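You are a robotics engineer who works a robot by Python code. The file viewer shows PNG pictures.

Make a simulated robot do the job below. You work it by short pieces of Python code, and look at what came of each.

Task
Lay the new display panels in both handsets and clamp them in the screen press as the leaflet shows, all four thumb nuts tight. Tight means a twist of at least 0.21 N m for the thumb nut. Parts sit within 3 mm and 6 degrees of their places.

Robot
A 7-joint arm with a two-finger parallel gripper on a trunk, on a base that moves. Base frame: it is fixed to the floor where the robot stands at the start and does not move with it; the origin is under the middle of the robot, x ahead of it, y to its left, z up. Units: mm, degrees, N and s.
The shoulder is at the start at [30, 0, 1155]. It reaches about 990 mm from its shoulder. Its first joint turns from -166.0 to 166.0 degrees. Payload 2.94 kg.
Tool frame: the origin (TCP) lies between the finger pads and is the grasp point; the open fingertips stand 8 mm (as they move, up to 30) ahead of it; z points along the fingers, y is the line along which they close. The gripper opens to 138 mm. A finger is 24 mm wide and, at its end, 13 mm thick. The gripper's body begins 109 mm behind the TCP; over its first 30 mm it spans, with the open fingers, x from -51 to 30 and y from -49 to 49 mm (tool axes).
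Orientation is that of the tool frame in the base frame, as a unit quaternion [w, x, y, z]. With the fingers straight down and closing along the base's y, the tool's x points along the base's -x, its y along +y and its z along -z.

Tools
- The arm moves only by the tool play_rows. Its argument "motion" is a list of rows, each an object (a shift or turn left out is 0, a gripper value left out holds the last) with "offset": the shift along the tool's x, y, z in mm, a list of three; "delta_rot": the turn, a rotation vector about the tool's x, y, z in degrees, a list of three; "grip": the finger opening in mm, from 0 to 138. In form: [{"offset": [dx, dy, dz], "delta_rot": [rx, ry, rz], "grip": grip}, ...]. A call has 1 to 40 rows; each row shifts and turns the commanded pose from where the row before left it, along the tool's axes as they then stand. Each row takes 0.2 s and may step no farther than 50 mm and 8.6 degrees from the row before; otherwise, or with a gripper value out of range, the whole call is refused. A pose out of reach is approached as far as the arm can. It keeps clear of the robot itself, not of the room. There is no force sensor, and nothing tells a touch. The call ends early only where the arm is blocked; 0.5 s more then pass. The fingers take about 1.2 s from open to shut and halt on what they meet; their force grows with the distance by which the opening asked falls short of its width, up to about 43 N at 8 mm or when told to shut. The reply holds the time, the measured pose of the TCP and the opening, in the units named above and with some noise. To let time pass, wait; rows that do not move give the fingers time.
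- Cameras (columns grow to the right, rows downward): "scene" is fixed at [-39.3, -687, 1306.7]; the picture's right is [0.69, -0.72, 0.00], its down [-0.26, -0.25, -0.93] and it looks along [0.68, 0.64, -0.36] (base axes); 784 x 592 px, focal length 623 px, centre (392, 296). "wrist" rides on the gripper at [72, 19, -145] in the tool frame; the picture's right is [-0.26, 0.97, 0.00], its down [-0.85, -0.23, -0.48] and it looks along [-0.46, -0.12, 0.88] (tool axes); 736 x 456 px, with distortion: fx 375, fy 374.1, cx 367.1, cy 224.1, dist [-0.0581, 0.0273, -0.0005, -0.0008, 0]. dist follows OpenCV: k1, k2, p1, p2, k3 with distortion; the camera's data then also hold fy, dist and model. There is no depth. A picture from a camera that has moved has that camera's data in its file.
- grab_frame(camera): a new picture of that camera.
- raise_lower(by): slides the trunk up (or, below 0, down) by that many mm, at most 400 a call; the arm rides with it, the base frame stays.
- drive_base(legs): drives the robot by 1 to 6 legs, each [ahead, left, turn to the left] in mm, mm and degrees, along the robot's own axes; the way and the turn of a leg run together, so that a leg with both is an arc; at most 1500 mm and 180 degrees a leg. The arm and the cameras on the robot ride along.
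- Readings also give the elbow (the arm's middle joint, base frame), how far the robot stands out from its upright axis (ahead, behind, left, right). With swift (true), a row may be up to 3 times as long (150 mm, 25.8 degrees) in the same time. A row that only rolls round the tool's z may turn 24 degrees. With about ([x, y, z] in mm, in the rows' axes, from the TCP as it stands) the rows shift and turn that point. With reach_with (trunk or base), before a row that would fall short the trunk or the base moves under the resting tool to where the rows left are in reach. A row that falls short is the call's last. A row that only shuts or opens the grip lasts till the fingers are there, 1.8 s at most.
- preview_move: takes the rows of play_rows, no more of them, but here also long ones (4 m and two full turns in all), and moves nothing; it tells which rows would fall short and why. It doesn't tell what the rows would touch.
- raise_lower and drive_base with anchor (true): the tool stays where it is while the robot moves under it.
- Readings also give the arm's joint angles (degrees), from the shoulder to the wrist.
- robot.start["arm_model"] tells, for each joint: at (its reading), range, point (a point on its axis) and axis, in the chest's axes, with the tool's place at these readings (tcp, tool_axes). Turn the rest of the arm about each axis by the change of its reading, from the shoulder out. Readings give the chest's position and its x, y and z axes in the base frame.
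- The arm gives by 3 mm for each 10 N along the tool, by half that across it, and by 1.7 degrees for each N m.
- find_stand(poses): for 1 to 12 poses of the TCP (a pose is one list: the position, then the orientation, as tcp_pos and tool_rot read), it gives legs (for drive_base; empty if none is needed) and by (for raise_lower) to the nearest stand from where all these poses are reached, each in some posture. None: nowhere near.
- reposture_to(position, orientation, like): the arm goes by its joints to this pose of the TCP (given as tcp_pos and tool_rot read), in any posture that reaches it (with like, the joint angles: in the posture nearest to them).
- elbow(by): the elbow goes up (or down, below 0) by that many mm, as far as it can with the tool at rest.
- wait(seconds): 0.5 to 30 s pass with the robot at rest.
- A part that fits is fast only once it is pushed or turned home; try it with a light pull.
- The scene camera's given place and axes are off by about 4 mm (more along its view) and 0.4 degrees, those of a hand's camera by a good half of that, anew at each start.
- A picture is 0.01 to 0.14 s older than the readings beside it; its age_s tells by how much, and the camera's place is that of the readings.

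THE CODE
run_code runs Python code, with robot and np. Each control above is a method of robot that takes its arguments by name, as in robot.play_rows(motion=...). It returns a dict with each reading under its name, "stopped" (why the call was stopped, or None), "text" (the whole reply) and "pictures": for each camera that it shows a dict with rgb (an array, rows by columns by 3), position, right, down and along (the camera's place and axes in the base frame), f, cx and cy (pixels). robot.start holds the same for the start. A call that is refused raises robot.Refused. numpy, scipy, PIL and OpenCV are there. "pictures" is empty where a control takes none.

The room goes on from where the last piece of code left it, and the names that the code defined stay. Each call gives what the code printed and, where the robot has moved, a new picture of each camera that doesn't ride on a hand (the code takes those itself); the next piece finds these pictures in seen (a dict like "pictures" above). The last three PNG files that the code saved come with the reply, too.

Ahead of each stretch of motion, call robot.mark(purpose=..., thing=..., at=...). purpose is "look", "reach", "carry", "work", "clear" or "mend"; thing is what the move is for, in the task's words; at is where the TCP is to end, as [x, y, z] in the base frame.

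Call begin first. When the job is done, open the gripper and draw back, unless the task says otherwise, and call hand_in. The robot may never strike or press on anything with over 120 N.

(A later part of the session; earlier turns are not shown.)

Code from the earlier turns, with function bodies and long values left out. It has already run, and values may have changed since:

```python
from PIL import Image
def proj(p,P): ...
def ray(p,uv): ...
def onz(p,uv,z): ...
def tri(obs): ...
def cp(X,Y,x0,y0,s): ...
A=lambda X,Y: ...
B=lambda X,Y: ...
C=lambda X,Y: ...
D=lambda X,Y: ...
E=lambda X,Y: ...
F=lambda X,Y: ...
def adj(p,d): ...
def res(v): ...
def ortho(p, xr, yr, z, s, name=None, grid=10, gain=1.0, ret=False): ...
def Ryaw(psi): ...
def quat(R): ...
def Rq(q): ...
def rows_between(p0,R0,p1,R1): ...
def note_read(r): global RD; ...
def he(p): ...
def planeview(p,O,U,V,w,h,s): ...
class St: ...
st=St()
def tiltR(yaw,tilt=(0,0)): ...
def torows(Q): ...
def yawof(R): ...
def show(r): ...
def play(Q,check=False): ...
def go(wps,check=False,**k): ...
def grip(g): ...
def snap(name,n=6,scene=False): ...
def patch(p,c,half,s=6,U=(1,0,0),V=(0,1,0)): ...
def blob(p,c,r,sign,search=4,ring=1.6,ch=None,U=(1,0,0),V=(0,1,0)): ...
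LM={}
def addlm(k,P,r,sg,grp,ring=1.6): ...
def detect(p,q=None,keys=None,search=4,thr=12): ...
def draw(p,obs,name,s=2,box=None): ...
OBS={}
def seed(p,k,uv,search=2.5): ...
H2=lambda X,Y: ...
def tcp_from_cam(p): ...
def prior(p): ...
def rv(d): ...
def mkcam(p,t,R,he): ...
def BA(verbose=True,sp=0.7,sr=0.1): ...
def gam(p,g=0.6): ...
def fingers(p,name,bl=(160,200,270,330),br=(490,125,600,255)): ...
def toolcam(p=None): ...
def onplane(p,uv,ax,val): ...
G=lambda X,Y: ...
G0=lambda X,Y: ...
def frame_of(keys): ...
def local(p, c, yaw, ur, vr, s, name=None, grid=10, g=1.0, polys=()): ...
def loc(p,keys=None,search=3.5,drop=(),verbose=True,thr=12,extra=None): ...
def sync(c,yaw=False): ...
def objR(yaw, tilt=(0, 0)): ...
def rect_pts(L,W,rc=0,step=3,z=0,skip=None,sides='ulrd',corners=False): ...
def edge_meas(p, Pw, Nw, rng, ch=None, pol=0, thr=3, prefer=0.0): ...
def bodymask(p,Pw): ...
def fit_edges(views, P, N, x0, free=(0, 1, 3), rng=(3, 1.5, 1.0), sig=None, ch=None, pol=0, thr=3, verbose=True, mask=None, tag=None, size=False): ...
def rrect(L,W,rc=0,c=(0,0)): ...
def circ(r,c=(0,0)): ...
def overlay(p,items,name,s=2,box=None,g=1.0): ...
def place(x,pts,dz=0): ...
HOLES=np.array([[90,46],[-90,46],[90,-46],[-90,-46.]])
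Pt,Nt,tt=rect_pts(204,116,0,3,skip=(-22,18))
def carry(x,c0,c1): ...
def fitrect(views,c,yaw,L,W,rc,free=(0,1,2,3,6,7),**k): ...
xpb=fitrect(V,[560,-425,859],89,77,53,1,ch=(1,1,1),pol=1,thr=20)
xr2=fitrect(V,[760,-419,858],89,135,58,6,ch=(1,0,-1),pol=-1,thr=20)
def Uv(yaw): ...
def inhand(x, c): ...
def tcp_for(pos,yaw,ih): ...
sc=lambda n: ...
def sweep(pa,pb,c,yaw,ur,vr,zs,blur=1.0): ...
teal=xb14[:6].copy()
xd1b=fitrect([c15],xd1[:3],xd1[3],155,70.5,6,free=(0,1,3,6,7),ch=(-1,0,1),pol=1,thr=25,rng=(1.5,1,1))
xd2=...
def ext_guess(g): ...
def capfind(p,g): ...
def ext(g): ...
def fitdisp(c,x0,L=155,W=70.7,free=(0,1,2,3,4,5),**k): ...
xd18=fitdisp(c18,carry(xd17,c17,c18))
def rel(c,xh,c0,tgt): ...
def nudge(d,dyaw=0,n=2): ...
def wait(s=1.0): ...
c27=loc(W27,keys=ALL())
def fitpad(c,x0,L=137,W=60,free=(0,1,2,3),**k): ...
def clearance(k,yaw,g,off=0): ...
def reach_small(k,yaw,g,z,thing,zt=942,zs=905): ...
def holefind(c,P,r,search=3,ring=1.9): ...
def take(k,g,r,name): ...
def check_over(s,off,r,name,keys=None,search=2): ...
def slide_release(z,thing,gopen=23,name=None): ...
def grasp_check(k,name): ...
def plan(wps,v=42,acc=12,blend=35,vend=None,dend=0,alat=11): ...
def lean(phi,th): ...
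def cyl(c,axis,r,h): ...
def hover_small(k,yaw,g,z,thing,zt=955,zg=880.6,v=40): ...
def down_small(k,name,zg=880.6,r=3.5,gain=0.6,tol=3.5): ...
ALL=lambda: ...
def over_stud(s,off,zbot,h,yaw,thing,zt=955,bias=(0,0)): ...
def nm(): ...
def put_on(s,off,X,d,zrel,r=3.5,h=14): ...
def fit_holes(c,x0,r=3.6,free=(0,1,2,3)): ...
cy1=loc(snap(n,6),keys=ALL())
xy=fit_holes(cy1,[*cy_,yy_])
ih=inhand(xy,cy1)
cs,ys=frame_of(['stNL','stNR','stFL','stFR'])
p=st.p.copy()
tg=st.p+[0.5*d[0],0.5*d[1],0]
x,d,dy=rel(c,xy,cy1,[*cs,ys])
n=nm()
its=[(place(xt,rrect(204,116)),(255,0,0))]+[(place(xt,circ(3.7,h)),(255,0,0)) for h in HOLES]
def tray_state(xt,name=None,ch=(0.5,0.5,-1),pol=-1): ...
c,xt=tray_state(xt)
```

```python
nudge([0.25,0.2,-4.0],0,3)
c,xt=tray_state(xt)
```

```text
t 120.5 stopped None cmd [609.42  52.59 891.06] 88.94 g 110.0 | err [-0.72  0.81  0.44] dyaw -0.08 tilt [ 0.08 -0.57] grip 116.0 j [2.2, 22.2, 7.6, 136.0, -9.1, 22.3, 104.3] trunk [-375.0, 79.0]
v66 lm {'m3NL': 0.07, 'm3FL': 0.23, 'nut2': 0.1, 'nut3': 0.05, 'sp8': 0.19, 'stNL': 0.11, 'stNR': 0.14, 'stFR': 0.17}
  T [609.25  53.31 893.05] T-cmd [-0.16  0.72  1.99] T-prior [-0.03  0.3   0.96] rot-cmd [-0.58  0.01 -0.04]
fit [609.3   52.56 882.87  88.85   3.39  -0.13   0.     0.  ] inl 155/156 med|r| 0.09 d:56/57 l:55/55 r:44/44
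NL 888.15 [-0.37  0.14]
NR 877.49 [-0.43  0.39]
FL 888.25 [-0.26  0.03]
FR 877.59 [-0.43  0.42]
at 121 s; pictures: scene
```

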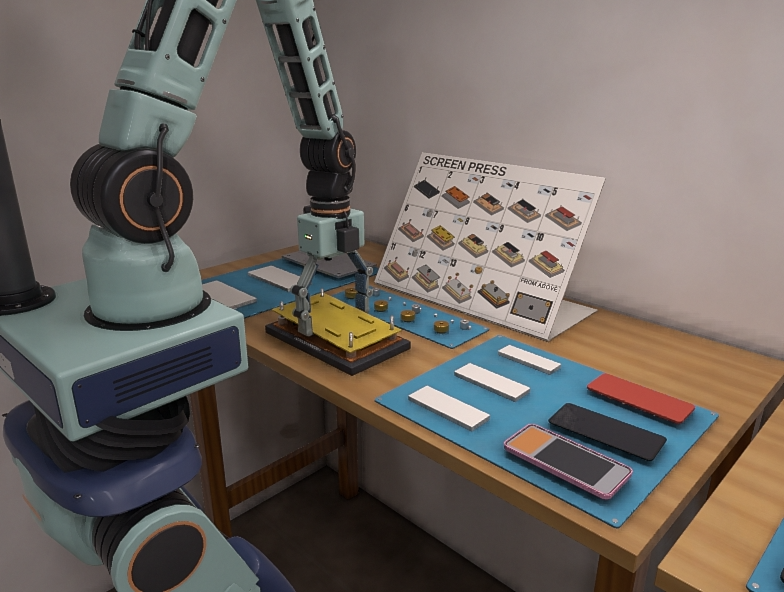

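```python
robot.mark(purpose='carry',thing='yellow tray',at=[609.6,52.5,887.5])
nudge([0.2,-0.1,-5.0],0,4)
c,xt=tray_state(xt)
assert xt[2]<879.5
robot.mark(purpose='clear',thing='yellow tray',at=[609.6,52.5,887.5])
p=st.p; play([[p[0],p[1],887.3,st.yaw,g,0,0] for g in (115,120,125)])
c,xt=tray_state(xt); cY=c; xY=xt.copy()
local(c,xt[:3],xt[3],(-120,110),(-72,72),6.5,'a.png',polys=[(rrect(140,66,7),(255,0,0))])
overlay(sc(c['name']),[],'c.png',10,(260,280,415,380),g=0.6)
```

```text
t 121.6 stopped None cmd [609.62  52.49 886.06] 88.94 g 110.0 | err [-0.32  0.51  0.24] dyaw 0.08 tilt [-0.   -0.49] grip 116.0 j [2.0, 23.2, 7.3, 135.8, -9.2, 21.5, 104.3] trunk [-375.0, 79.0]
v67 lm {'m3NL': 0.02, 'm3FL': 0.07, 'nut2': 0.03, 'nut3': 0.04, 'nut4': 1.26, 'sp8': 0.17, 'stNL': 0.06, 'stNR': 0.11, 'stFR': 0.17}
  T [610.4   53.4  887.83] T-cmd [0.78 0.91 1.77] T-prior [0.6  0.33 0.78] rot-cmd [-0.52  0.03 -0.01]
fit [610.43  52.68 877.42  88.87   0.22  -0.11   0.     0.  ] inl 153/153 med|r| 0.09 d:56/56 l:53/53 r:44/44
NL 877.69 [0.73 0.41]
NR 876.99 [0.73 0.34]
FL 877.86 [0.84 0.33]
FR 877.16 [0.73 0.41]
t 122.4 stopped None cmd [609.62  52.49 887.3 ] 88.94 g 125.0 | err [-0.32  0.01 -1.2 ] dyaw 0.08 tilt [0. 0.] grip 125.3 j [3.1, 23.2, 8.0, 135.8, -8.6, 21.4, 103.2] trunk [-375.0, 79.0]
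v68 lm {'m3NL': 0.05, 'm3FL': 0.02, 'nut2': 0.12, 'nut3': 0.03, 'sp8': 0.11, 'stNL': 0.13, 'stNR': 0.13, 'stFR': 0.16}
  T [610.43  53.   887.59] T-cmd [0.81 0.51 0.29] T-prior [0.67 0.59 0.71] rot-cmd [-0.01  0.03 -0.03]
fit [610.44  52.9  877.1   88.85  -0.07  -0.03   0.     0.  ] inl 153/155 med|r| 0.09 d:56/57 l:53/54 r:44/44
NL 876.97 [0.78 0.64]
NR 877.18 [0.71 0.57]
FL 877.03 [0.89 0.54]
FR 877.23 [0.71 0.61]
at 122 s; pictures: scene, a.png, c.png
```

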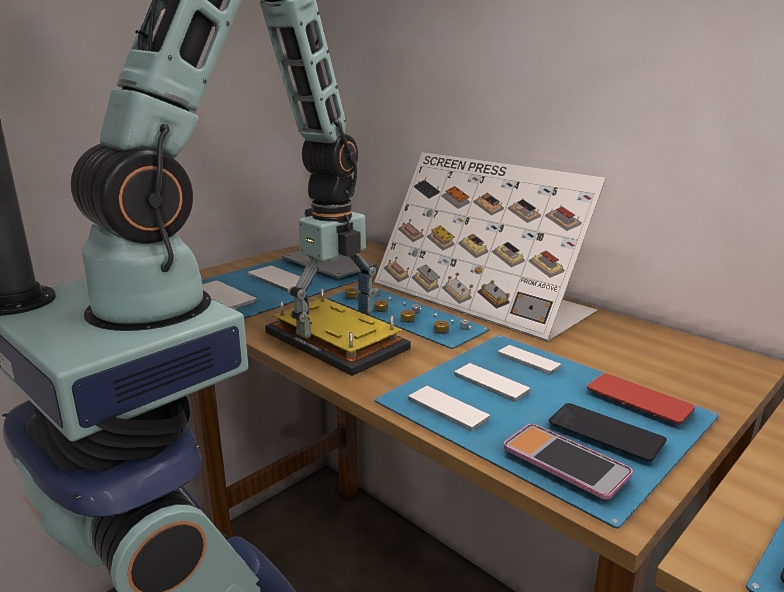

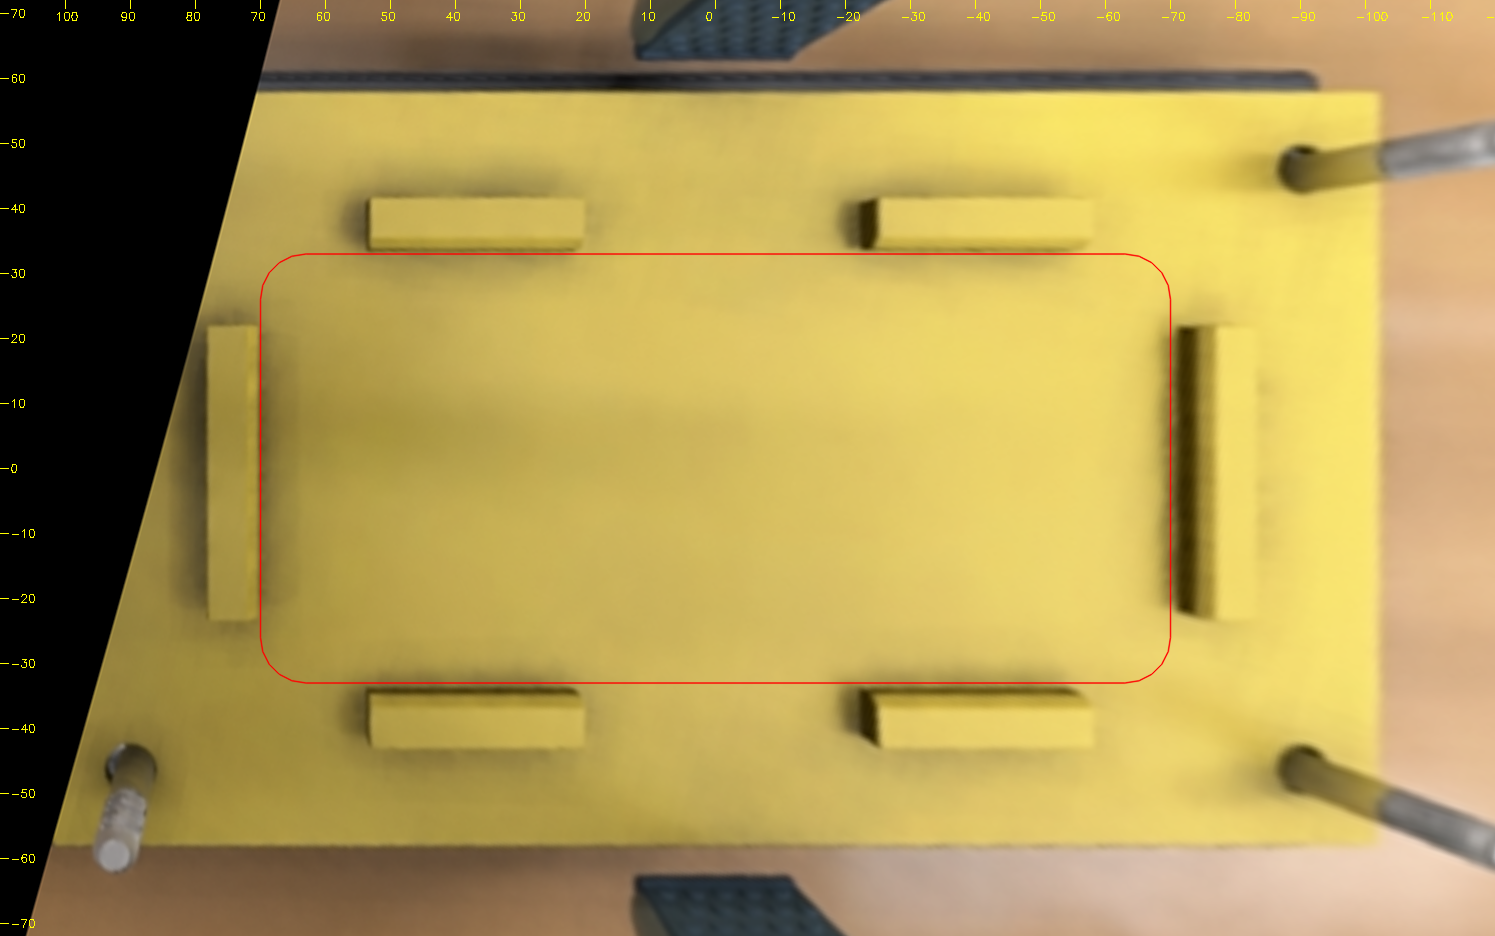

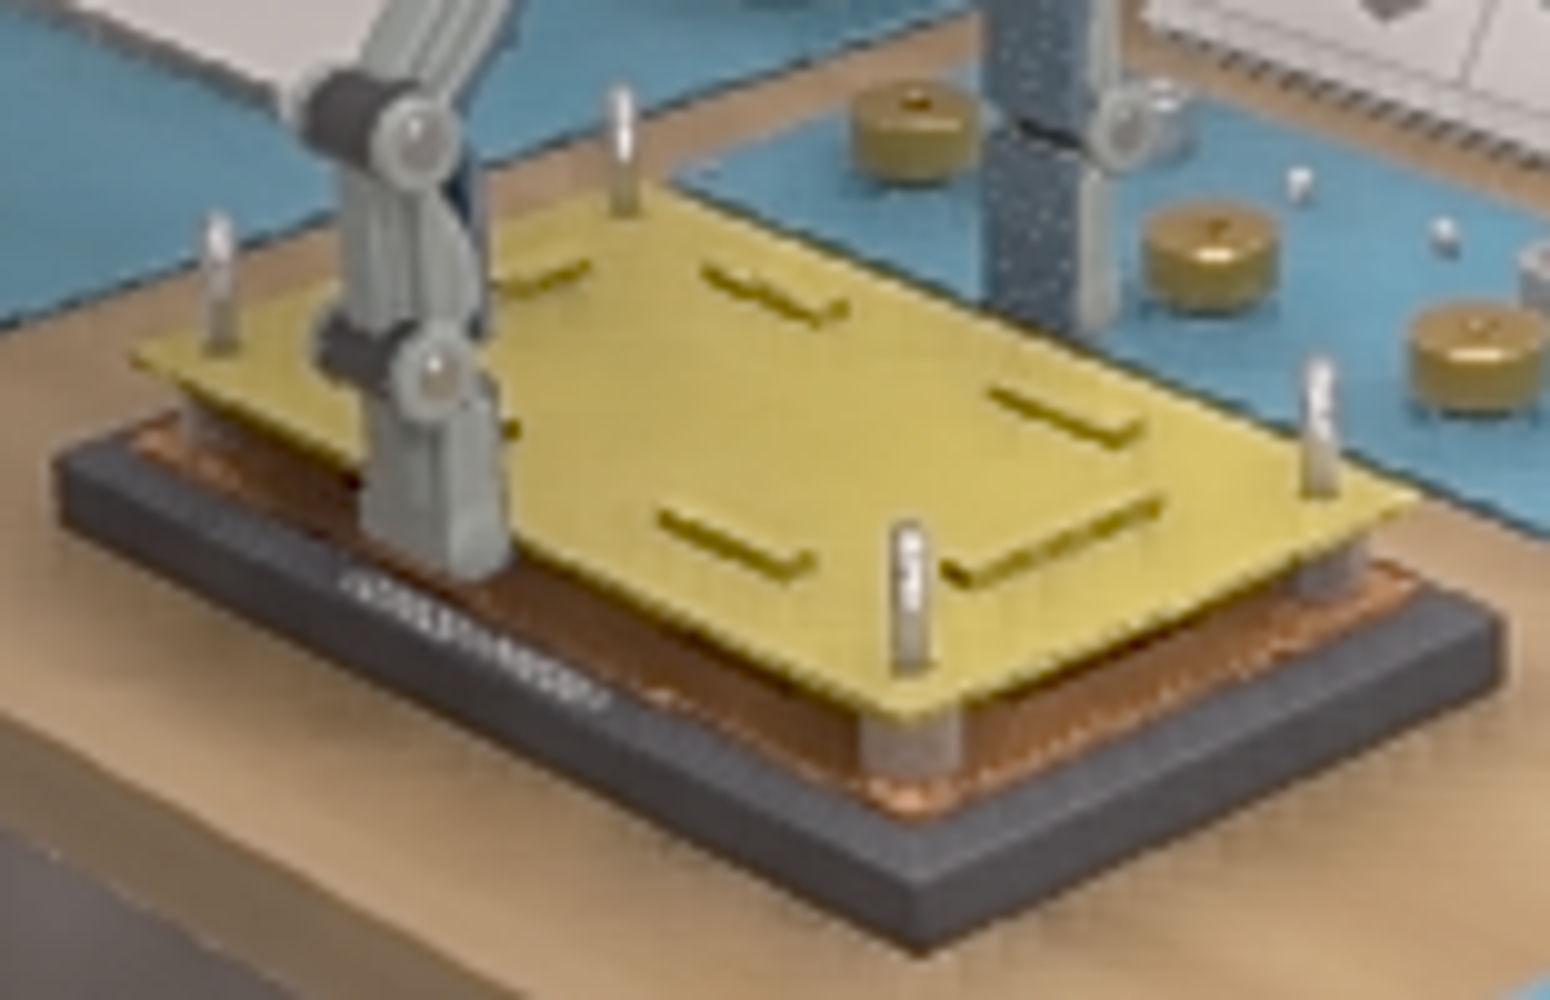

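```python
st.p=st.p+[0.4,0.6,0]
hc=xpb[:3]+10.5*Uv(xpb[3]); p=st.p.copy()
robot.mark(purpose='reach',thing='pink handset',at=[hc[0],hc[1],883])
go([dict(p=[p[0],p[1],955],b=25),dict(p=[hc[0],hc[1],950],yaw=xpb[3],g=76,b=40),dict(p=[hc[0],hc[1],902])],check=True,v=44,acc=12,vend=8,dend=3)
n=nm(); c=loc(snap(n,6),keys=ALL())
xq=fitrect([c],xpb[:3],xpb[3],77,55.1,1,free=(0,1,2,3),ch=(1,1,1),pol=1,thr=20)
local(c,xq[:3]+10.5*Uv(xq[3]),xq[3],(-85,85),(-45,45),8.5,'a.png',polys=[(rrect(140,66,7),(255,0,0))]); overlay(c,[],'b.png')
```

```text
t 126.8 stopped None cmd [ 558.48 -413.7   902.  ] 88.85 g 76.0 | err [-0.88 -0.2   1.8 ] dyaw 0.01 tilt [0.16 0.16] grip 75.7 j [57.1, 40.4, -1.0, 96.5, 1.2, 43.2, 32.1] trunk [-375.0, 79.0]
v69 lm {'m3NR': 0.03}
  T [ 558.5  -413.69  902.9 ] T-cmd [0.02 0.01 0.9 ] T-prior [-0.28  0.29 -0.13] rot-cmd [ 0.24 -0.1   0.04]
fit [ 558.16 -424.51  859.58   88.74    0.      0.      0.      0.  ] inl 102/102 med|r| 0.11 d:26/26 l:25/25 r:25/25 u:26/26
   L,W 77.0 55.1
at 127 s; pictures: scene, a.png, b.png
```

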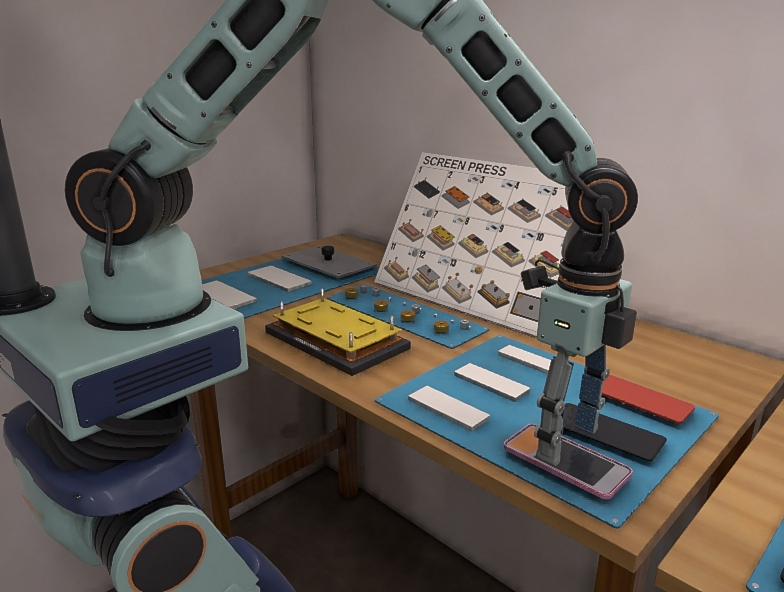

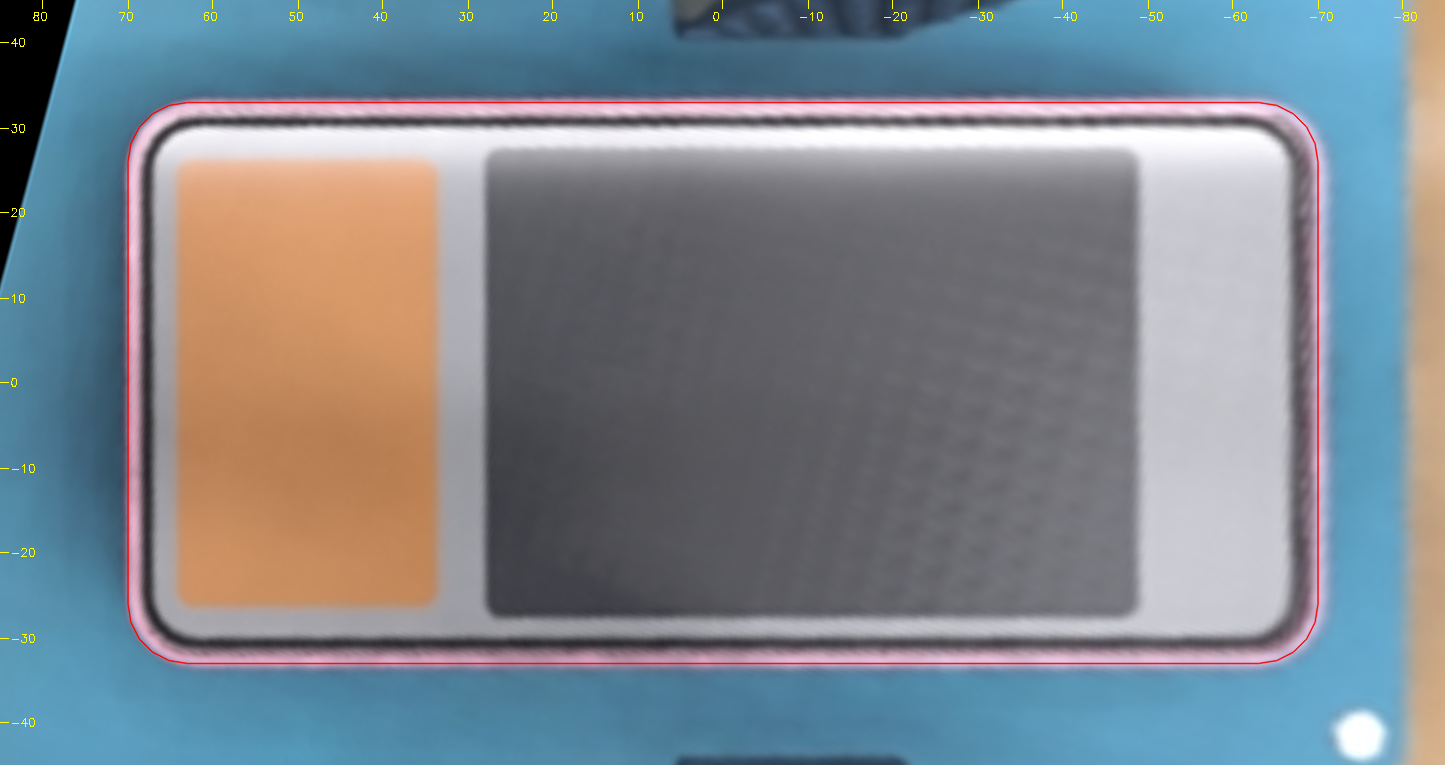

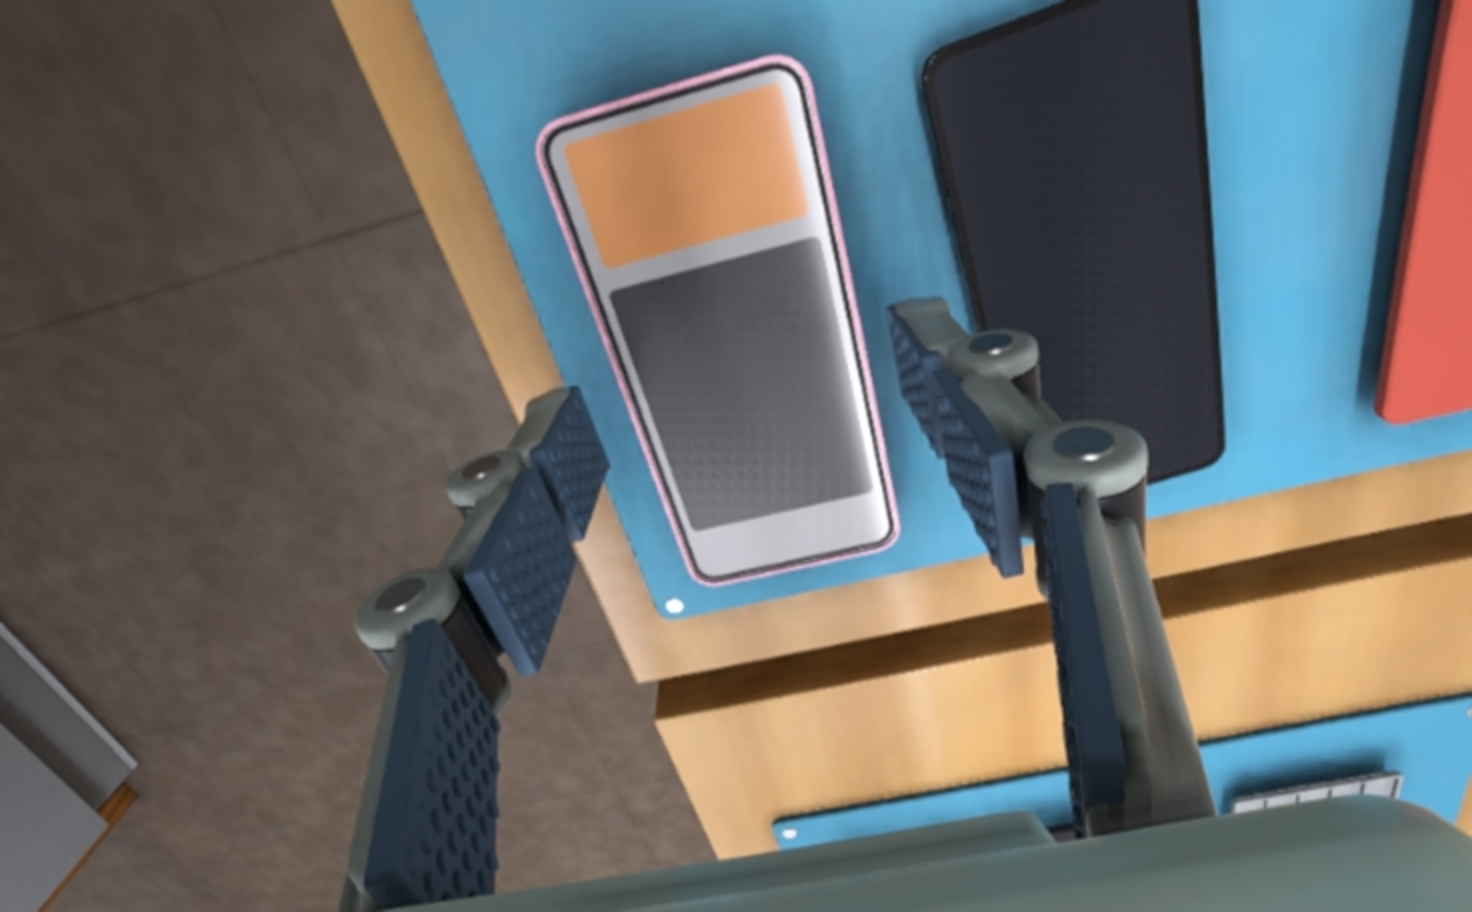

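```python
hc=xq[:3]+10.5*Uv(xq[3])
go([dict(p=[hc[0],hc[1],882.0],yaw=xq[3])],v=8,acc=6,vend=5,dend=3)
grip(60); assert 63<RD['grip_width']<68
n=nm(); cp1=loc(snap(n,6),keys=ALL())
xq1=fitrect([cp1],xq[:3],xq[3],77,55.1,1,free=(0,1,2,3,4,5),ch=(1,1,1),pol=1,thr=20)
xh=xq1[:6].copy(); xh[:3]+=10.5*Uv(xq1[3]); ih=inhand(xh,cp1); print(ih)
nest=np.array([xY[0],xY[1]-0.3,877.1+6.55,xY[3]])
tg,ty=tcp_for([nest[0]-0.3,nest[1]-0.3,891],nest[3],ih); p=st.p.copy()
robot.mark(purpose='carry',thing='pink handset',at=list(tg))
go([dict(p=[p[0],p[1],955],b=40),dict(p=[tg[0],tg[1],955],yaw=ty,b=22),dict(p=tg)],check=True,v=44,acc=12,vend=5,dend=6)
n=nm(); c=loc(snap(n,8),keys=ALL()); x,d,dy=rel(c,xh,cp1,nest)
xp=carry(xq1,cp1,c); xq2=fitrect([c],xp[:3],xp[3],77,55.1,1,free=(0,1,2,3,4,5),ch=(1,1,1),pol=1,thr=20); print(xq2[:3]-xp[:3])
overlay(c,[],'a.png')
```

```text
t 127.9 stopped None cmd [ 558.39 -414.01  882.  ] 88.74 g 76.0 | err [ 0.31  1.31 -0.1 ] dyaw 0.13 tilt [0.16 0.16] grip 75.7 j [57.0, 42.6, -1.1, 96.6, 1.4, 40.9, 32.0] trunk [-375.0, 79.0]
t 129.0 stopped None cmd [ 558.39 -414.01  882.  ] 88.74 g 60.0 | err [0.31 1.31 0.1 ] dyaw -0.20 tilt [0.16 0.16] grip 66.1 j [56.9, 42.6, -1.2, 96.6, 1.5, 40.9, 32.4] trunk [-375.0, 79.0]
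v70 lm {'m3NR': 0.02}
  T [ 558.14 -413.32  882.24] T-cmd [-0.26  0.7   0.24] T-prior [-0.4   0.08  0.08] rot-cmd [ 0.21 -0.07 -0.16]
fit [ 558.02 -423.94  860.17   88.9     0.46    0.15    0.      0.  ] inl 102/102 med|r| 0.05 d:26/26 l:25/25 r:25/25 u:26/26
   L,W 77.0 55.1
(array([-0.2 ,  0.06, 22.06]), np.float64(0.3240722076455711))
t 133.4 stopped None cmd [610.08  52.5  913.06] 88.52 g 60.0 | err [ 0.52 -0.   -0.46] dyaw 0.02 tilt [0.16 0.16] grip 66.1 j [5.3, 19.0, 10.1, 135.6, -7.2, 25.8, 102.2] trunk [-375.0, 79.0]
v71 lm {'matNR': 0.16, 'matFR': 0.14, 'm3NL': 0.04, 'm3FL': 0.08, 'nut2': 0.02, 'nut3': 0.03, 'nut4': 0.2, 'sp5': 0.13, 'sp8': 0.06, 'stNL': 0.06, 'stNR': 0.02, 'stFR': 0.08}
  T [610.96  52.42 912.51] T-cmd [ 0.88 -0.08 -0.56] T-prior [ 0.51  0.03 -0.37] rot-cmd [ 0.15 -0.01 -0.06]
   part [611.02  52.27 890.44  88.79   0.4    0.21] need [-0.58  0.33] dyaw 0.06
fit [610.88  41.89 890.78  88.8    0.57   0.15   0.     0.  ] inl 102/102 med|r| 0.06 d:26/26 l:25/25 r:25/25 u:26/26
   L,W 77.0 55.1
[0.08 0.12 0.32]
at 133 s; pictures: scene, a.png
```

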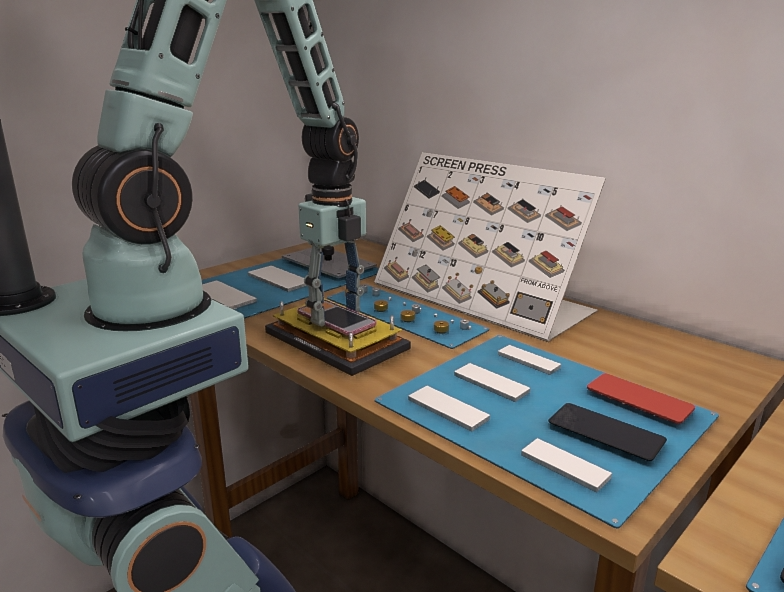

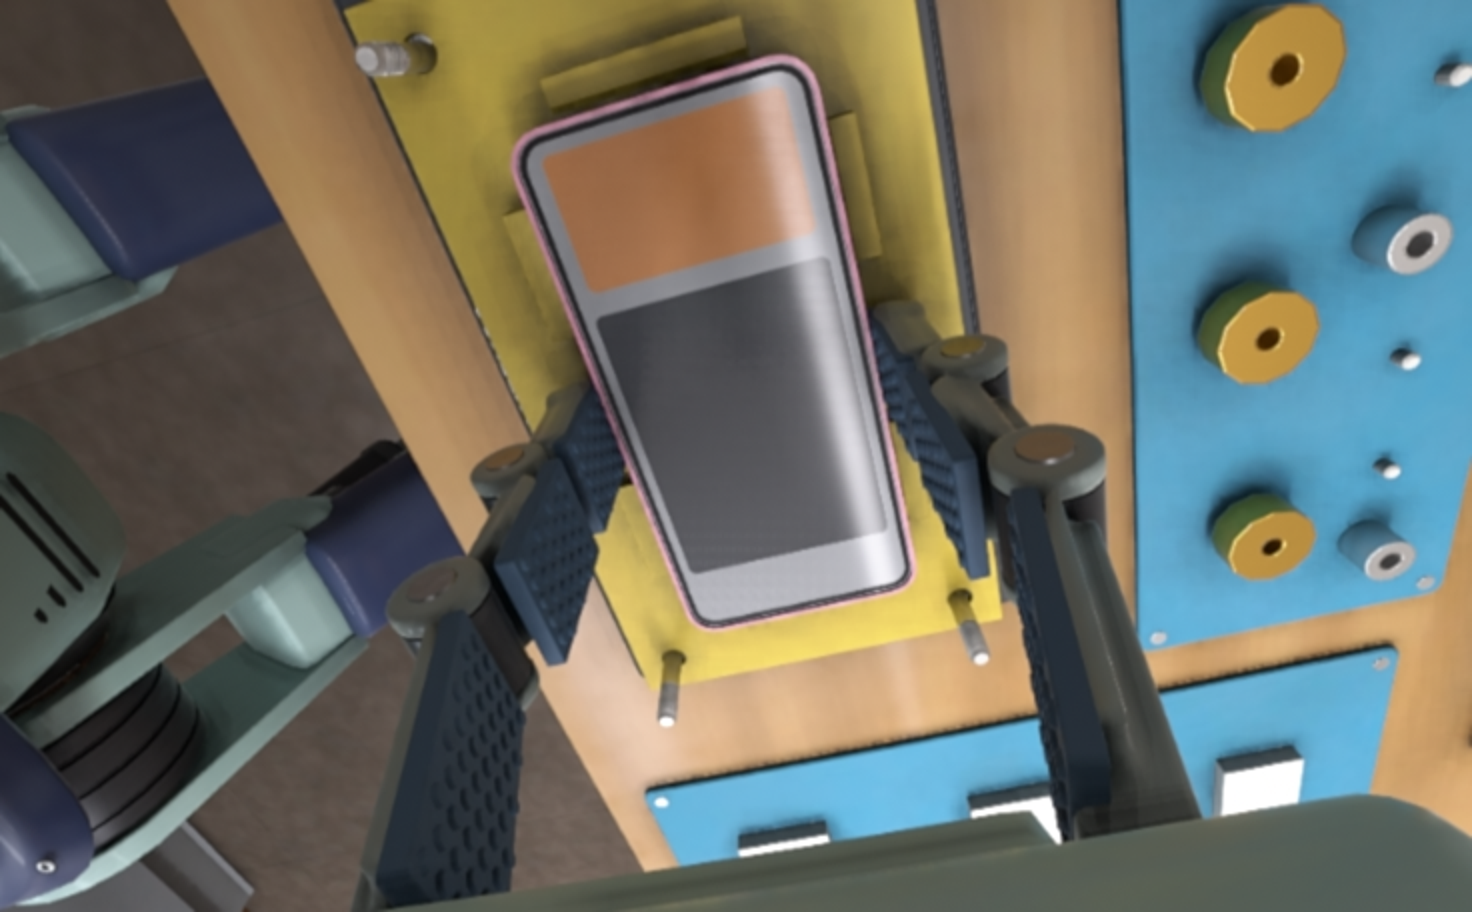

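```python
OBS[n]=c['obs']
p=st.p.copy()
play([[p[0]-0.4,p[1]+0.15,p[2]-dz,st.yaw,st.g,0,0] for dz in (1,3,5,6.6,7.5)])
n=nm(); c=loc(snap(n,6),keys=ALL()); xp=carry(xq1,cp1,c)
xq2=fitrect([c],xp[:3],xp[3],77,55.1,1,free=(0,1,2,3,4,5),ch=(1,1,1),pol=1,thr=20)
assert xq2[2]<884.6
robot.mark(purpose='clear',thing='pink handset',at=list(st.p))
grip(75)
n=nm(); cP=loc(snap(n,8),keys=ALL())
xq3=fitrect([cP],xq2[:3],xq2[3],77,55.1,1,free=(0,1,2,3,4,5),ch=(1,1,1),pol=1,thr=20)
pink=xq3[:6].copy(); pink[:3]+=10.5*Uv(xq3[3]); print('pink',pink)
local(cP,pink[:3],pink[3],(-85,85),(-45,45),8.5,'a.png',polys=[(rrect(136.8,62.8,6),(255,0,0))])
assert abs(pink[2]-883.65)<0.7 and np.abs(pink[4:6]).max()<0.8
p=st.p.copy()
robot.mark(purpose='reach',thing='small display panel',at=[xd2[0],xd2[1],880])
go([dict(p=[p[0],p[1],958],b=25),dict(p=[xd2[0],xd2[1],945],yaw=xd2[3],g=72,b=40),dict(p=[xd2[0],xd2[1],895])],check=True,v=44,acc=12,vend=8,dend=3)
n=nm(); c=loc(snap(n,6),keys=ALL())
xe=fitrect([c],[*xd2[:2],855.37],xd2[3],137,62.7,6,free=(0,1,3,6,7),ch=(-1,0,1),pol=1,thr=20,rng=(2.5,1,1))
xe=fitdisp(c,xe,137,62.7,free=(0,1,2,3)); print(inhand(xe,c))
overlay(c,[(place(xe,rrect(137,62.7,6)),(255,0,0))],'b.png')
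```

```text
t 134.5 stopped None cmd [609.68  52.65 905.56] 88.52 g 60.0 | err [-0.78 -0.25 -0.16] dyaw 0.02 tilt [0.16 0.16] grip 66.1 j [4.8, 20.0, 9.7, 135.7, -7.6, 24.6, 102.7] trunk [-375.0, 79.0]
v72 lm {'matNR': 0.12, 'matFR': 0.13, 'm3NL': 0.01, 'm3FL': 0.19, 'nut2': 0.0, 'nut3': 0.03, 'nut4': 0.23, 'sp5': 0.03, 'sp8': 0.12, 'stNL': 0.1, 'stNR': 0.09, 'stFR': 0.07}
  T [610.6   53.05 906.28] T-cmd [0.92 0.4  0.72] T-prior [0.78 0.45 0.3 ] rot-cmd [ 0.18 -0.02 -0.08]
fit [610.52  42.54 884.55  88.76   0.62   0.17   0.     0.  ] inl 102/102 med|r| 0.05 d:26/26 l:25/25 r:25/25 u:26/26
   L,W 77.0 55.1
t 135.3 stopped None cmd [609.68  52.65 905.56] 88.52 g 75.0 | err [-0.48  0.65 -0.76] dyaw 0.02 tilt [0.16 0.16] grip 74.6 j [4.8, 20.1, 9.6, 135.7, -7.6, 24.5, 102.7] trunk [-375.0, 79.0]
v73 lm {'matNR': 1.36, 'matFR': 0.11, 'm3NL': 0.07, 'm3FL': 0.09, 'nut2': 0.02, 'nut3': 0.12, 'nut4': 0.17, 'sp5': 0.07, 'sp8': 0.06, 'stNL': 0.04, 'stNR': 0.16, 'stFR': 0.1}
  T [610.39  53.03 905.14] T-cmd [ 0.71  0.38 -0.43] T-prior [0.58 0.4  0.05] rot-cmd [ 0.17 -0.05 -0.08]
fit [610.41  42.52 884.45  88.78   0.58   0.09   0.     0.  ] inl 102/102 med|r| 0.06 d:26/26 l:25/25 r:25/25 u:26/26
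   L,W 77.0 55.1
pink [610.64  53.02 884.45  88.78   0.58   0.09]
Traceback (most recent call last):
  File "code82", line 14, in <module>
    assert abs(pink[2]-883.65)<0.7 and np.abs(pink[4:6]).max()<0.8
           ^^^^^^^^^^^^^^^^^^^^^^^^^^^^^^^^^^^^^^^^^^^^^^^^^^^^^^^
AssertionError
at 135 s; pictures: scene, a.png
```

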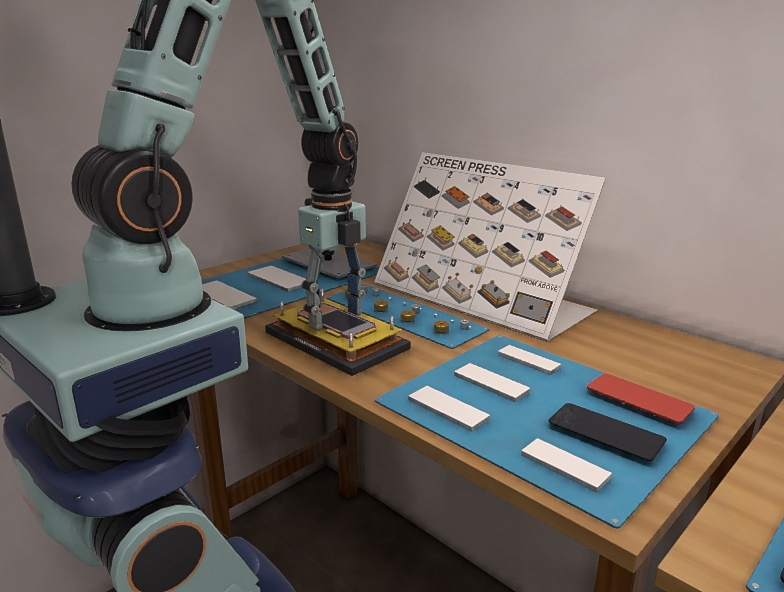

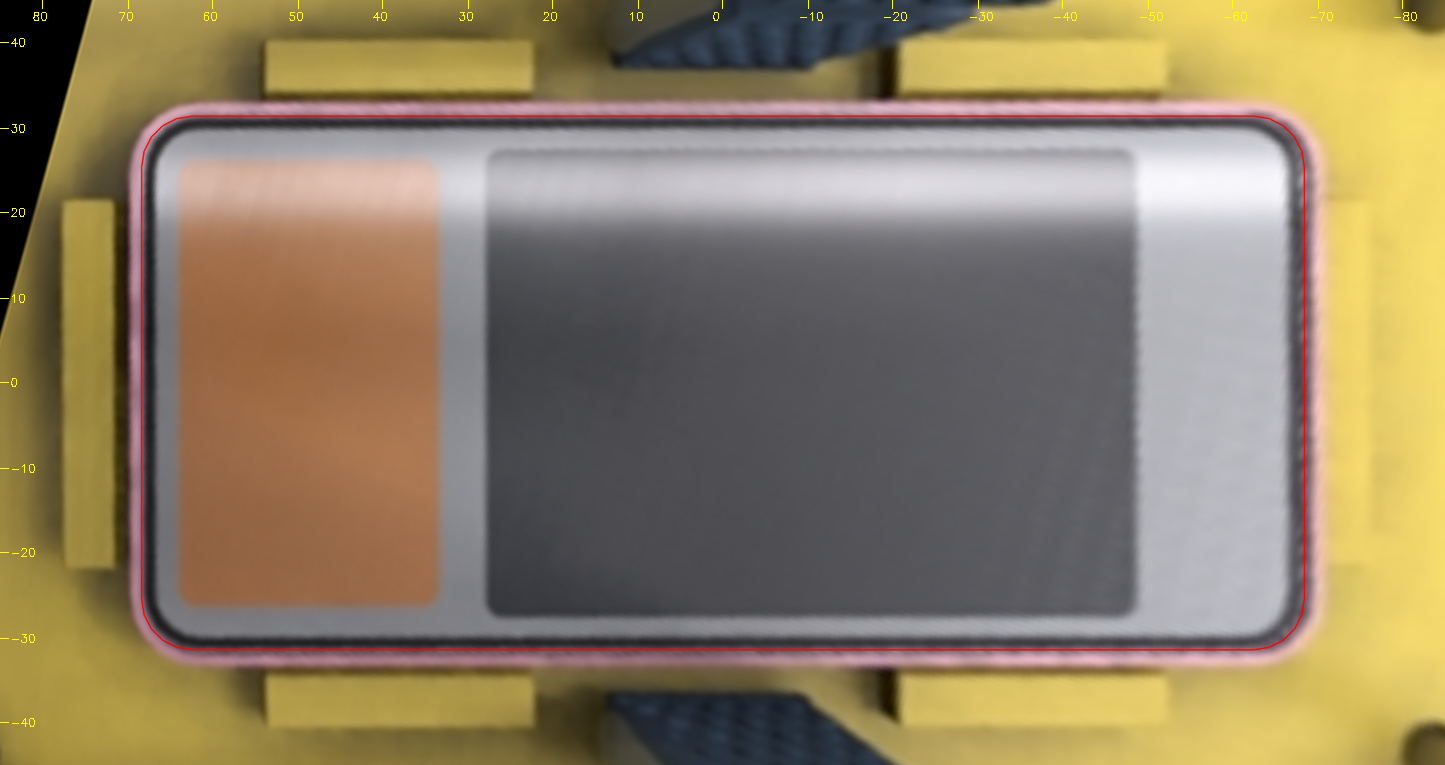

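```python
import inspect
local(cP,[610.44,52.6,888.6],88.85,(-100,100),(-60,60),6,'a.png',g=0.8,polys=[(rrect(140,66,7),(0,255,0))])
Image.fromarray(cP['rgb']).resize((1472,912),Image.BICUBIC).save('b.png')
print(teal,xd18,xd1b,xd2,xr2)
```

```text
[609.59  52.89 867.07  89.07   0.09  -0.05] [ 666.63 -249.88  870.64   94.26   -0.08    0.92  155.     70.7 ] [ 667.34 -248.65  855.37   94.16    0.      0.    155.07   70.72] [ 653.62 -419.23  856.03   93.87    0.      0.    136.54   62.97] [ 762.39 -417.87  857.56   88.82    0.      0.    137.44   59.47]
at 135 s; pictures: a.png, b.png
```

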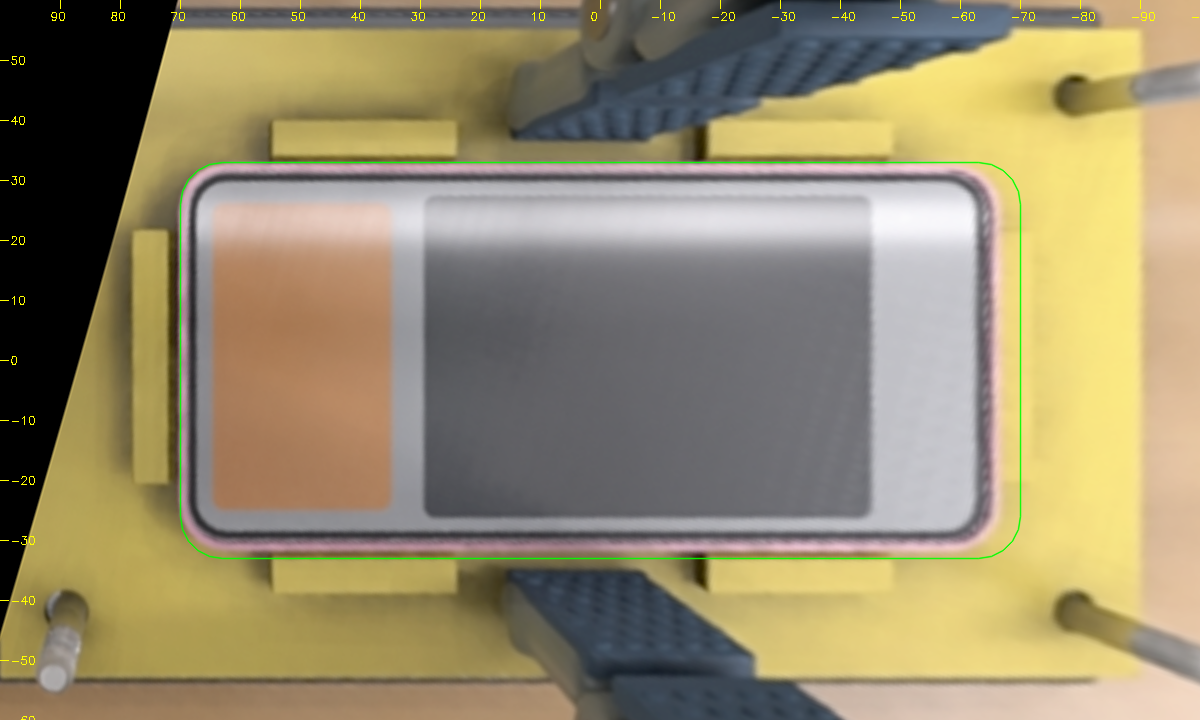

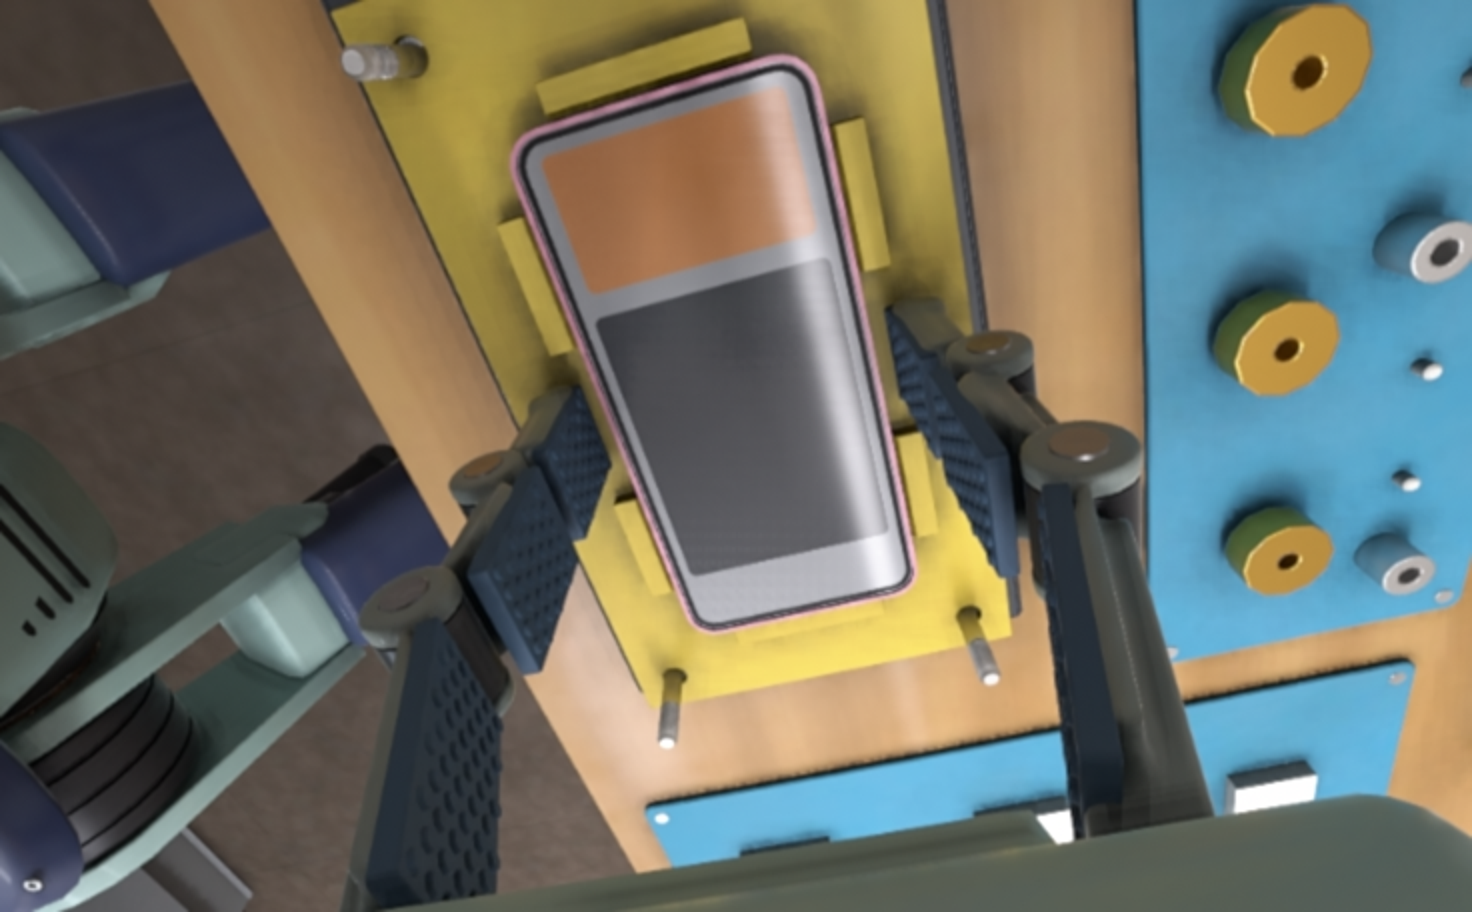

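```python
x1=fitrect([cP],[610.44,52.6,883.8],88.8,133,59,5,free=(0,1,3,6,7),ch=(1/3,1/3,1/3),pol=-1,thr=15,rng=(2,1,1))
x2_=fitrect([cP],[610.44,52.6,883.8],88.8,x1[6],x1[7],5,free=(0,1,3,4,5,6,7),ch=(1/3,1/3,1/3),pol=-1,thr=15,rng=(2,1,1))
x3_=fitrect([cP],[610.44,52.6,885.2],88.8,140,66,8,free=(0,1,3,6,7),ch=(0,-1,1),pol=-1,thr=10,rng=(2,1,1))
x4_=fitrect([cP],[610.44,52.6,885.2],88.8,137.6,63.6,7,free=(0,1,3,6,7),ch=(1,0,0),pol=1,thr=10,rng=(1.2,1,0.7))
local(cP,[610.44,52.6,885.2],88.85,(-100,100),(-60,60),7,'a.png',g=0.8,polys=[(rrect(140,66,8),(0,255,0))])
```

```text
fit [610.58  52.85 883.8   88.83   0.     0.     0.84   1.1 ] inl 130/130 med|r| 0.04 d:24/24 l:41/41 r:41/41 u:24/24
   L,W 133.84 60.1
fit [610.57  52.86 883.8   88.83  -0.01  -0.07  -0.01   0.01] inl 130/130 med|r| 0.04 d:24/24 l:41/41 r:41/41 u:24/24
   L,W 133.83 60.11
fit [610.61  53.01 885.2   88.81   0.     0.     0.22   0.43] inl 123/124 med|r| 0.22 d:24/24 l:41/41 r:40/41 u:18/18
   L,W 140.22 66.43
fit [610.76  52.78 885.2   88.76   0.     0.    -0.74  -1.35] inl 118/122 med|r| 0.09 d:24/24 l:29/33 r:41/41 u:24/24
   L,W 136.86 62.25
at 135 s; pictures: a.png
```

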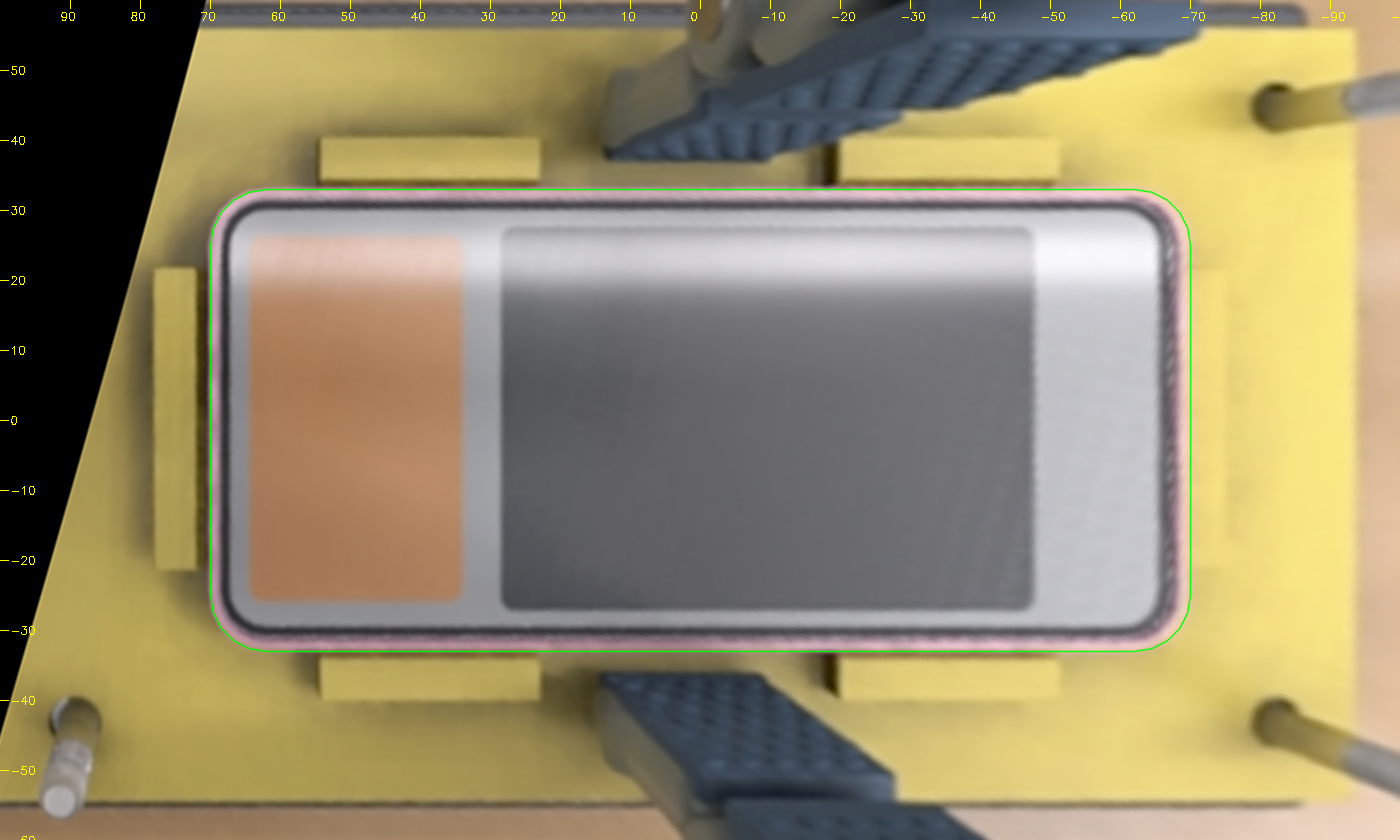

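```python
pink=np.array([610.58,52.86,883.7,88.83,0,0])
p=st.p.copy()
robot.mark(purpose='clear',thing='small handset',at=[p[0],p[1],950])
tg=[xd2[0],xd2[1],895]
Q=plan([dict(p=[p[0],p[1],955],b=25),dict(p=[tg[0],tg[1],945],yaw=93.9,g=72,b=35),dict(p=tg)],v=45,acc=11,vend=8,dend=3)
robot.mark(purpose='reach',thing='small display panel',at=[xd2[0],xd2[1],880.2])
play(Q,check=True)
c=loc(snap(nm(),8),keys=ALL()); cD1=c
x=fitdisp(c,[xd2[0],xd2[1],855.4,93.9],137,62.7,free=(0,1,3,6,7),rng=(3,1.5,1))
xD1=x
overlay(c,[(place(x[:6],rrect(x[6],x[7],6)),(0,255,0))],'a.png',2)
local(c27,[609.6,52.9,868.8],89,(-100,100),(-60,60),5,'b.png',g=0.7)
local(c,x[:3],x[3],(-100,100),(-60,60),5,'c.png',g=0.7)
```

```text
t 139.4 stopped None cmd [ 653.62 -419.23  895.  ] 93.9 g 72.0 | err [-0.82  0.33 -2.1 ] dyaw -0.01 tilt [-0.25  0.07] grip 71.6 j [51.7, 49.2, 2.5, 81.0, -2.6, 50.0, 37.7] trunk [-375.0, 79.0]
v74 lm {'m3NR': 0.1, 'm3FR': 0.05}
  T [ 653.46 -419.05  892.87] T-cmd [-0.16  0.18 -2.13] T-prior [-0.5   0.49 -1.05] rot-cmd [ 0.06  0.26 -0.1 ]
fit [ 653.63 -419.49  855.4    93.88    0.      0.     -0.46   -0.16] inl 104/104 med|r| 0.09 d:24/24 l:28/28 r:28/28 u:24/24
   L,W 136.54 62.54
at 139 s; pictures: scene, a.png, b.png, c.png
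```

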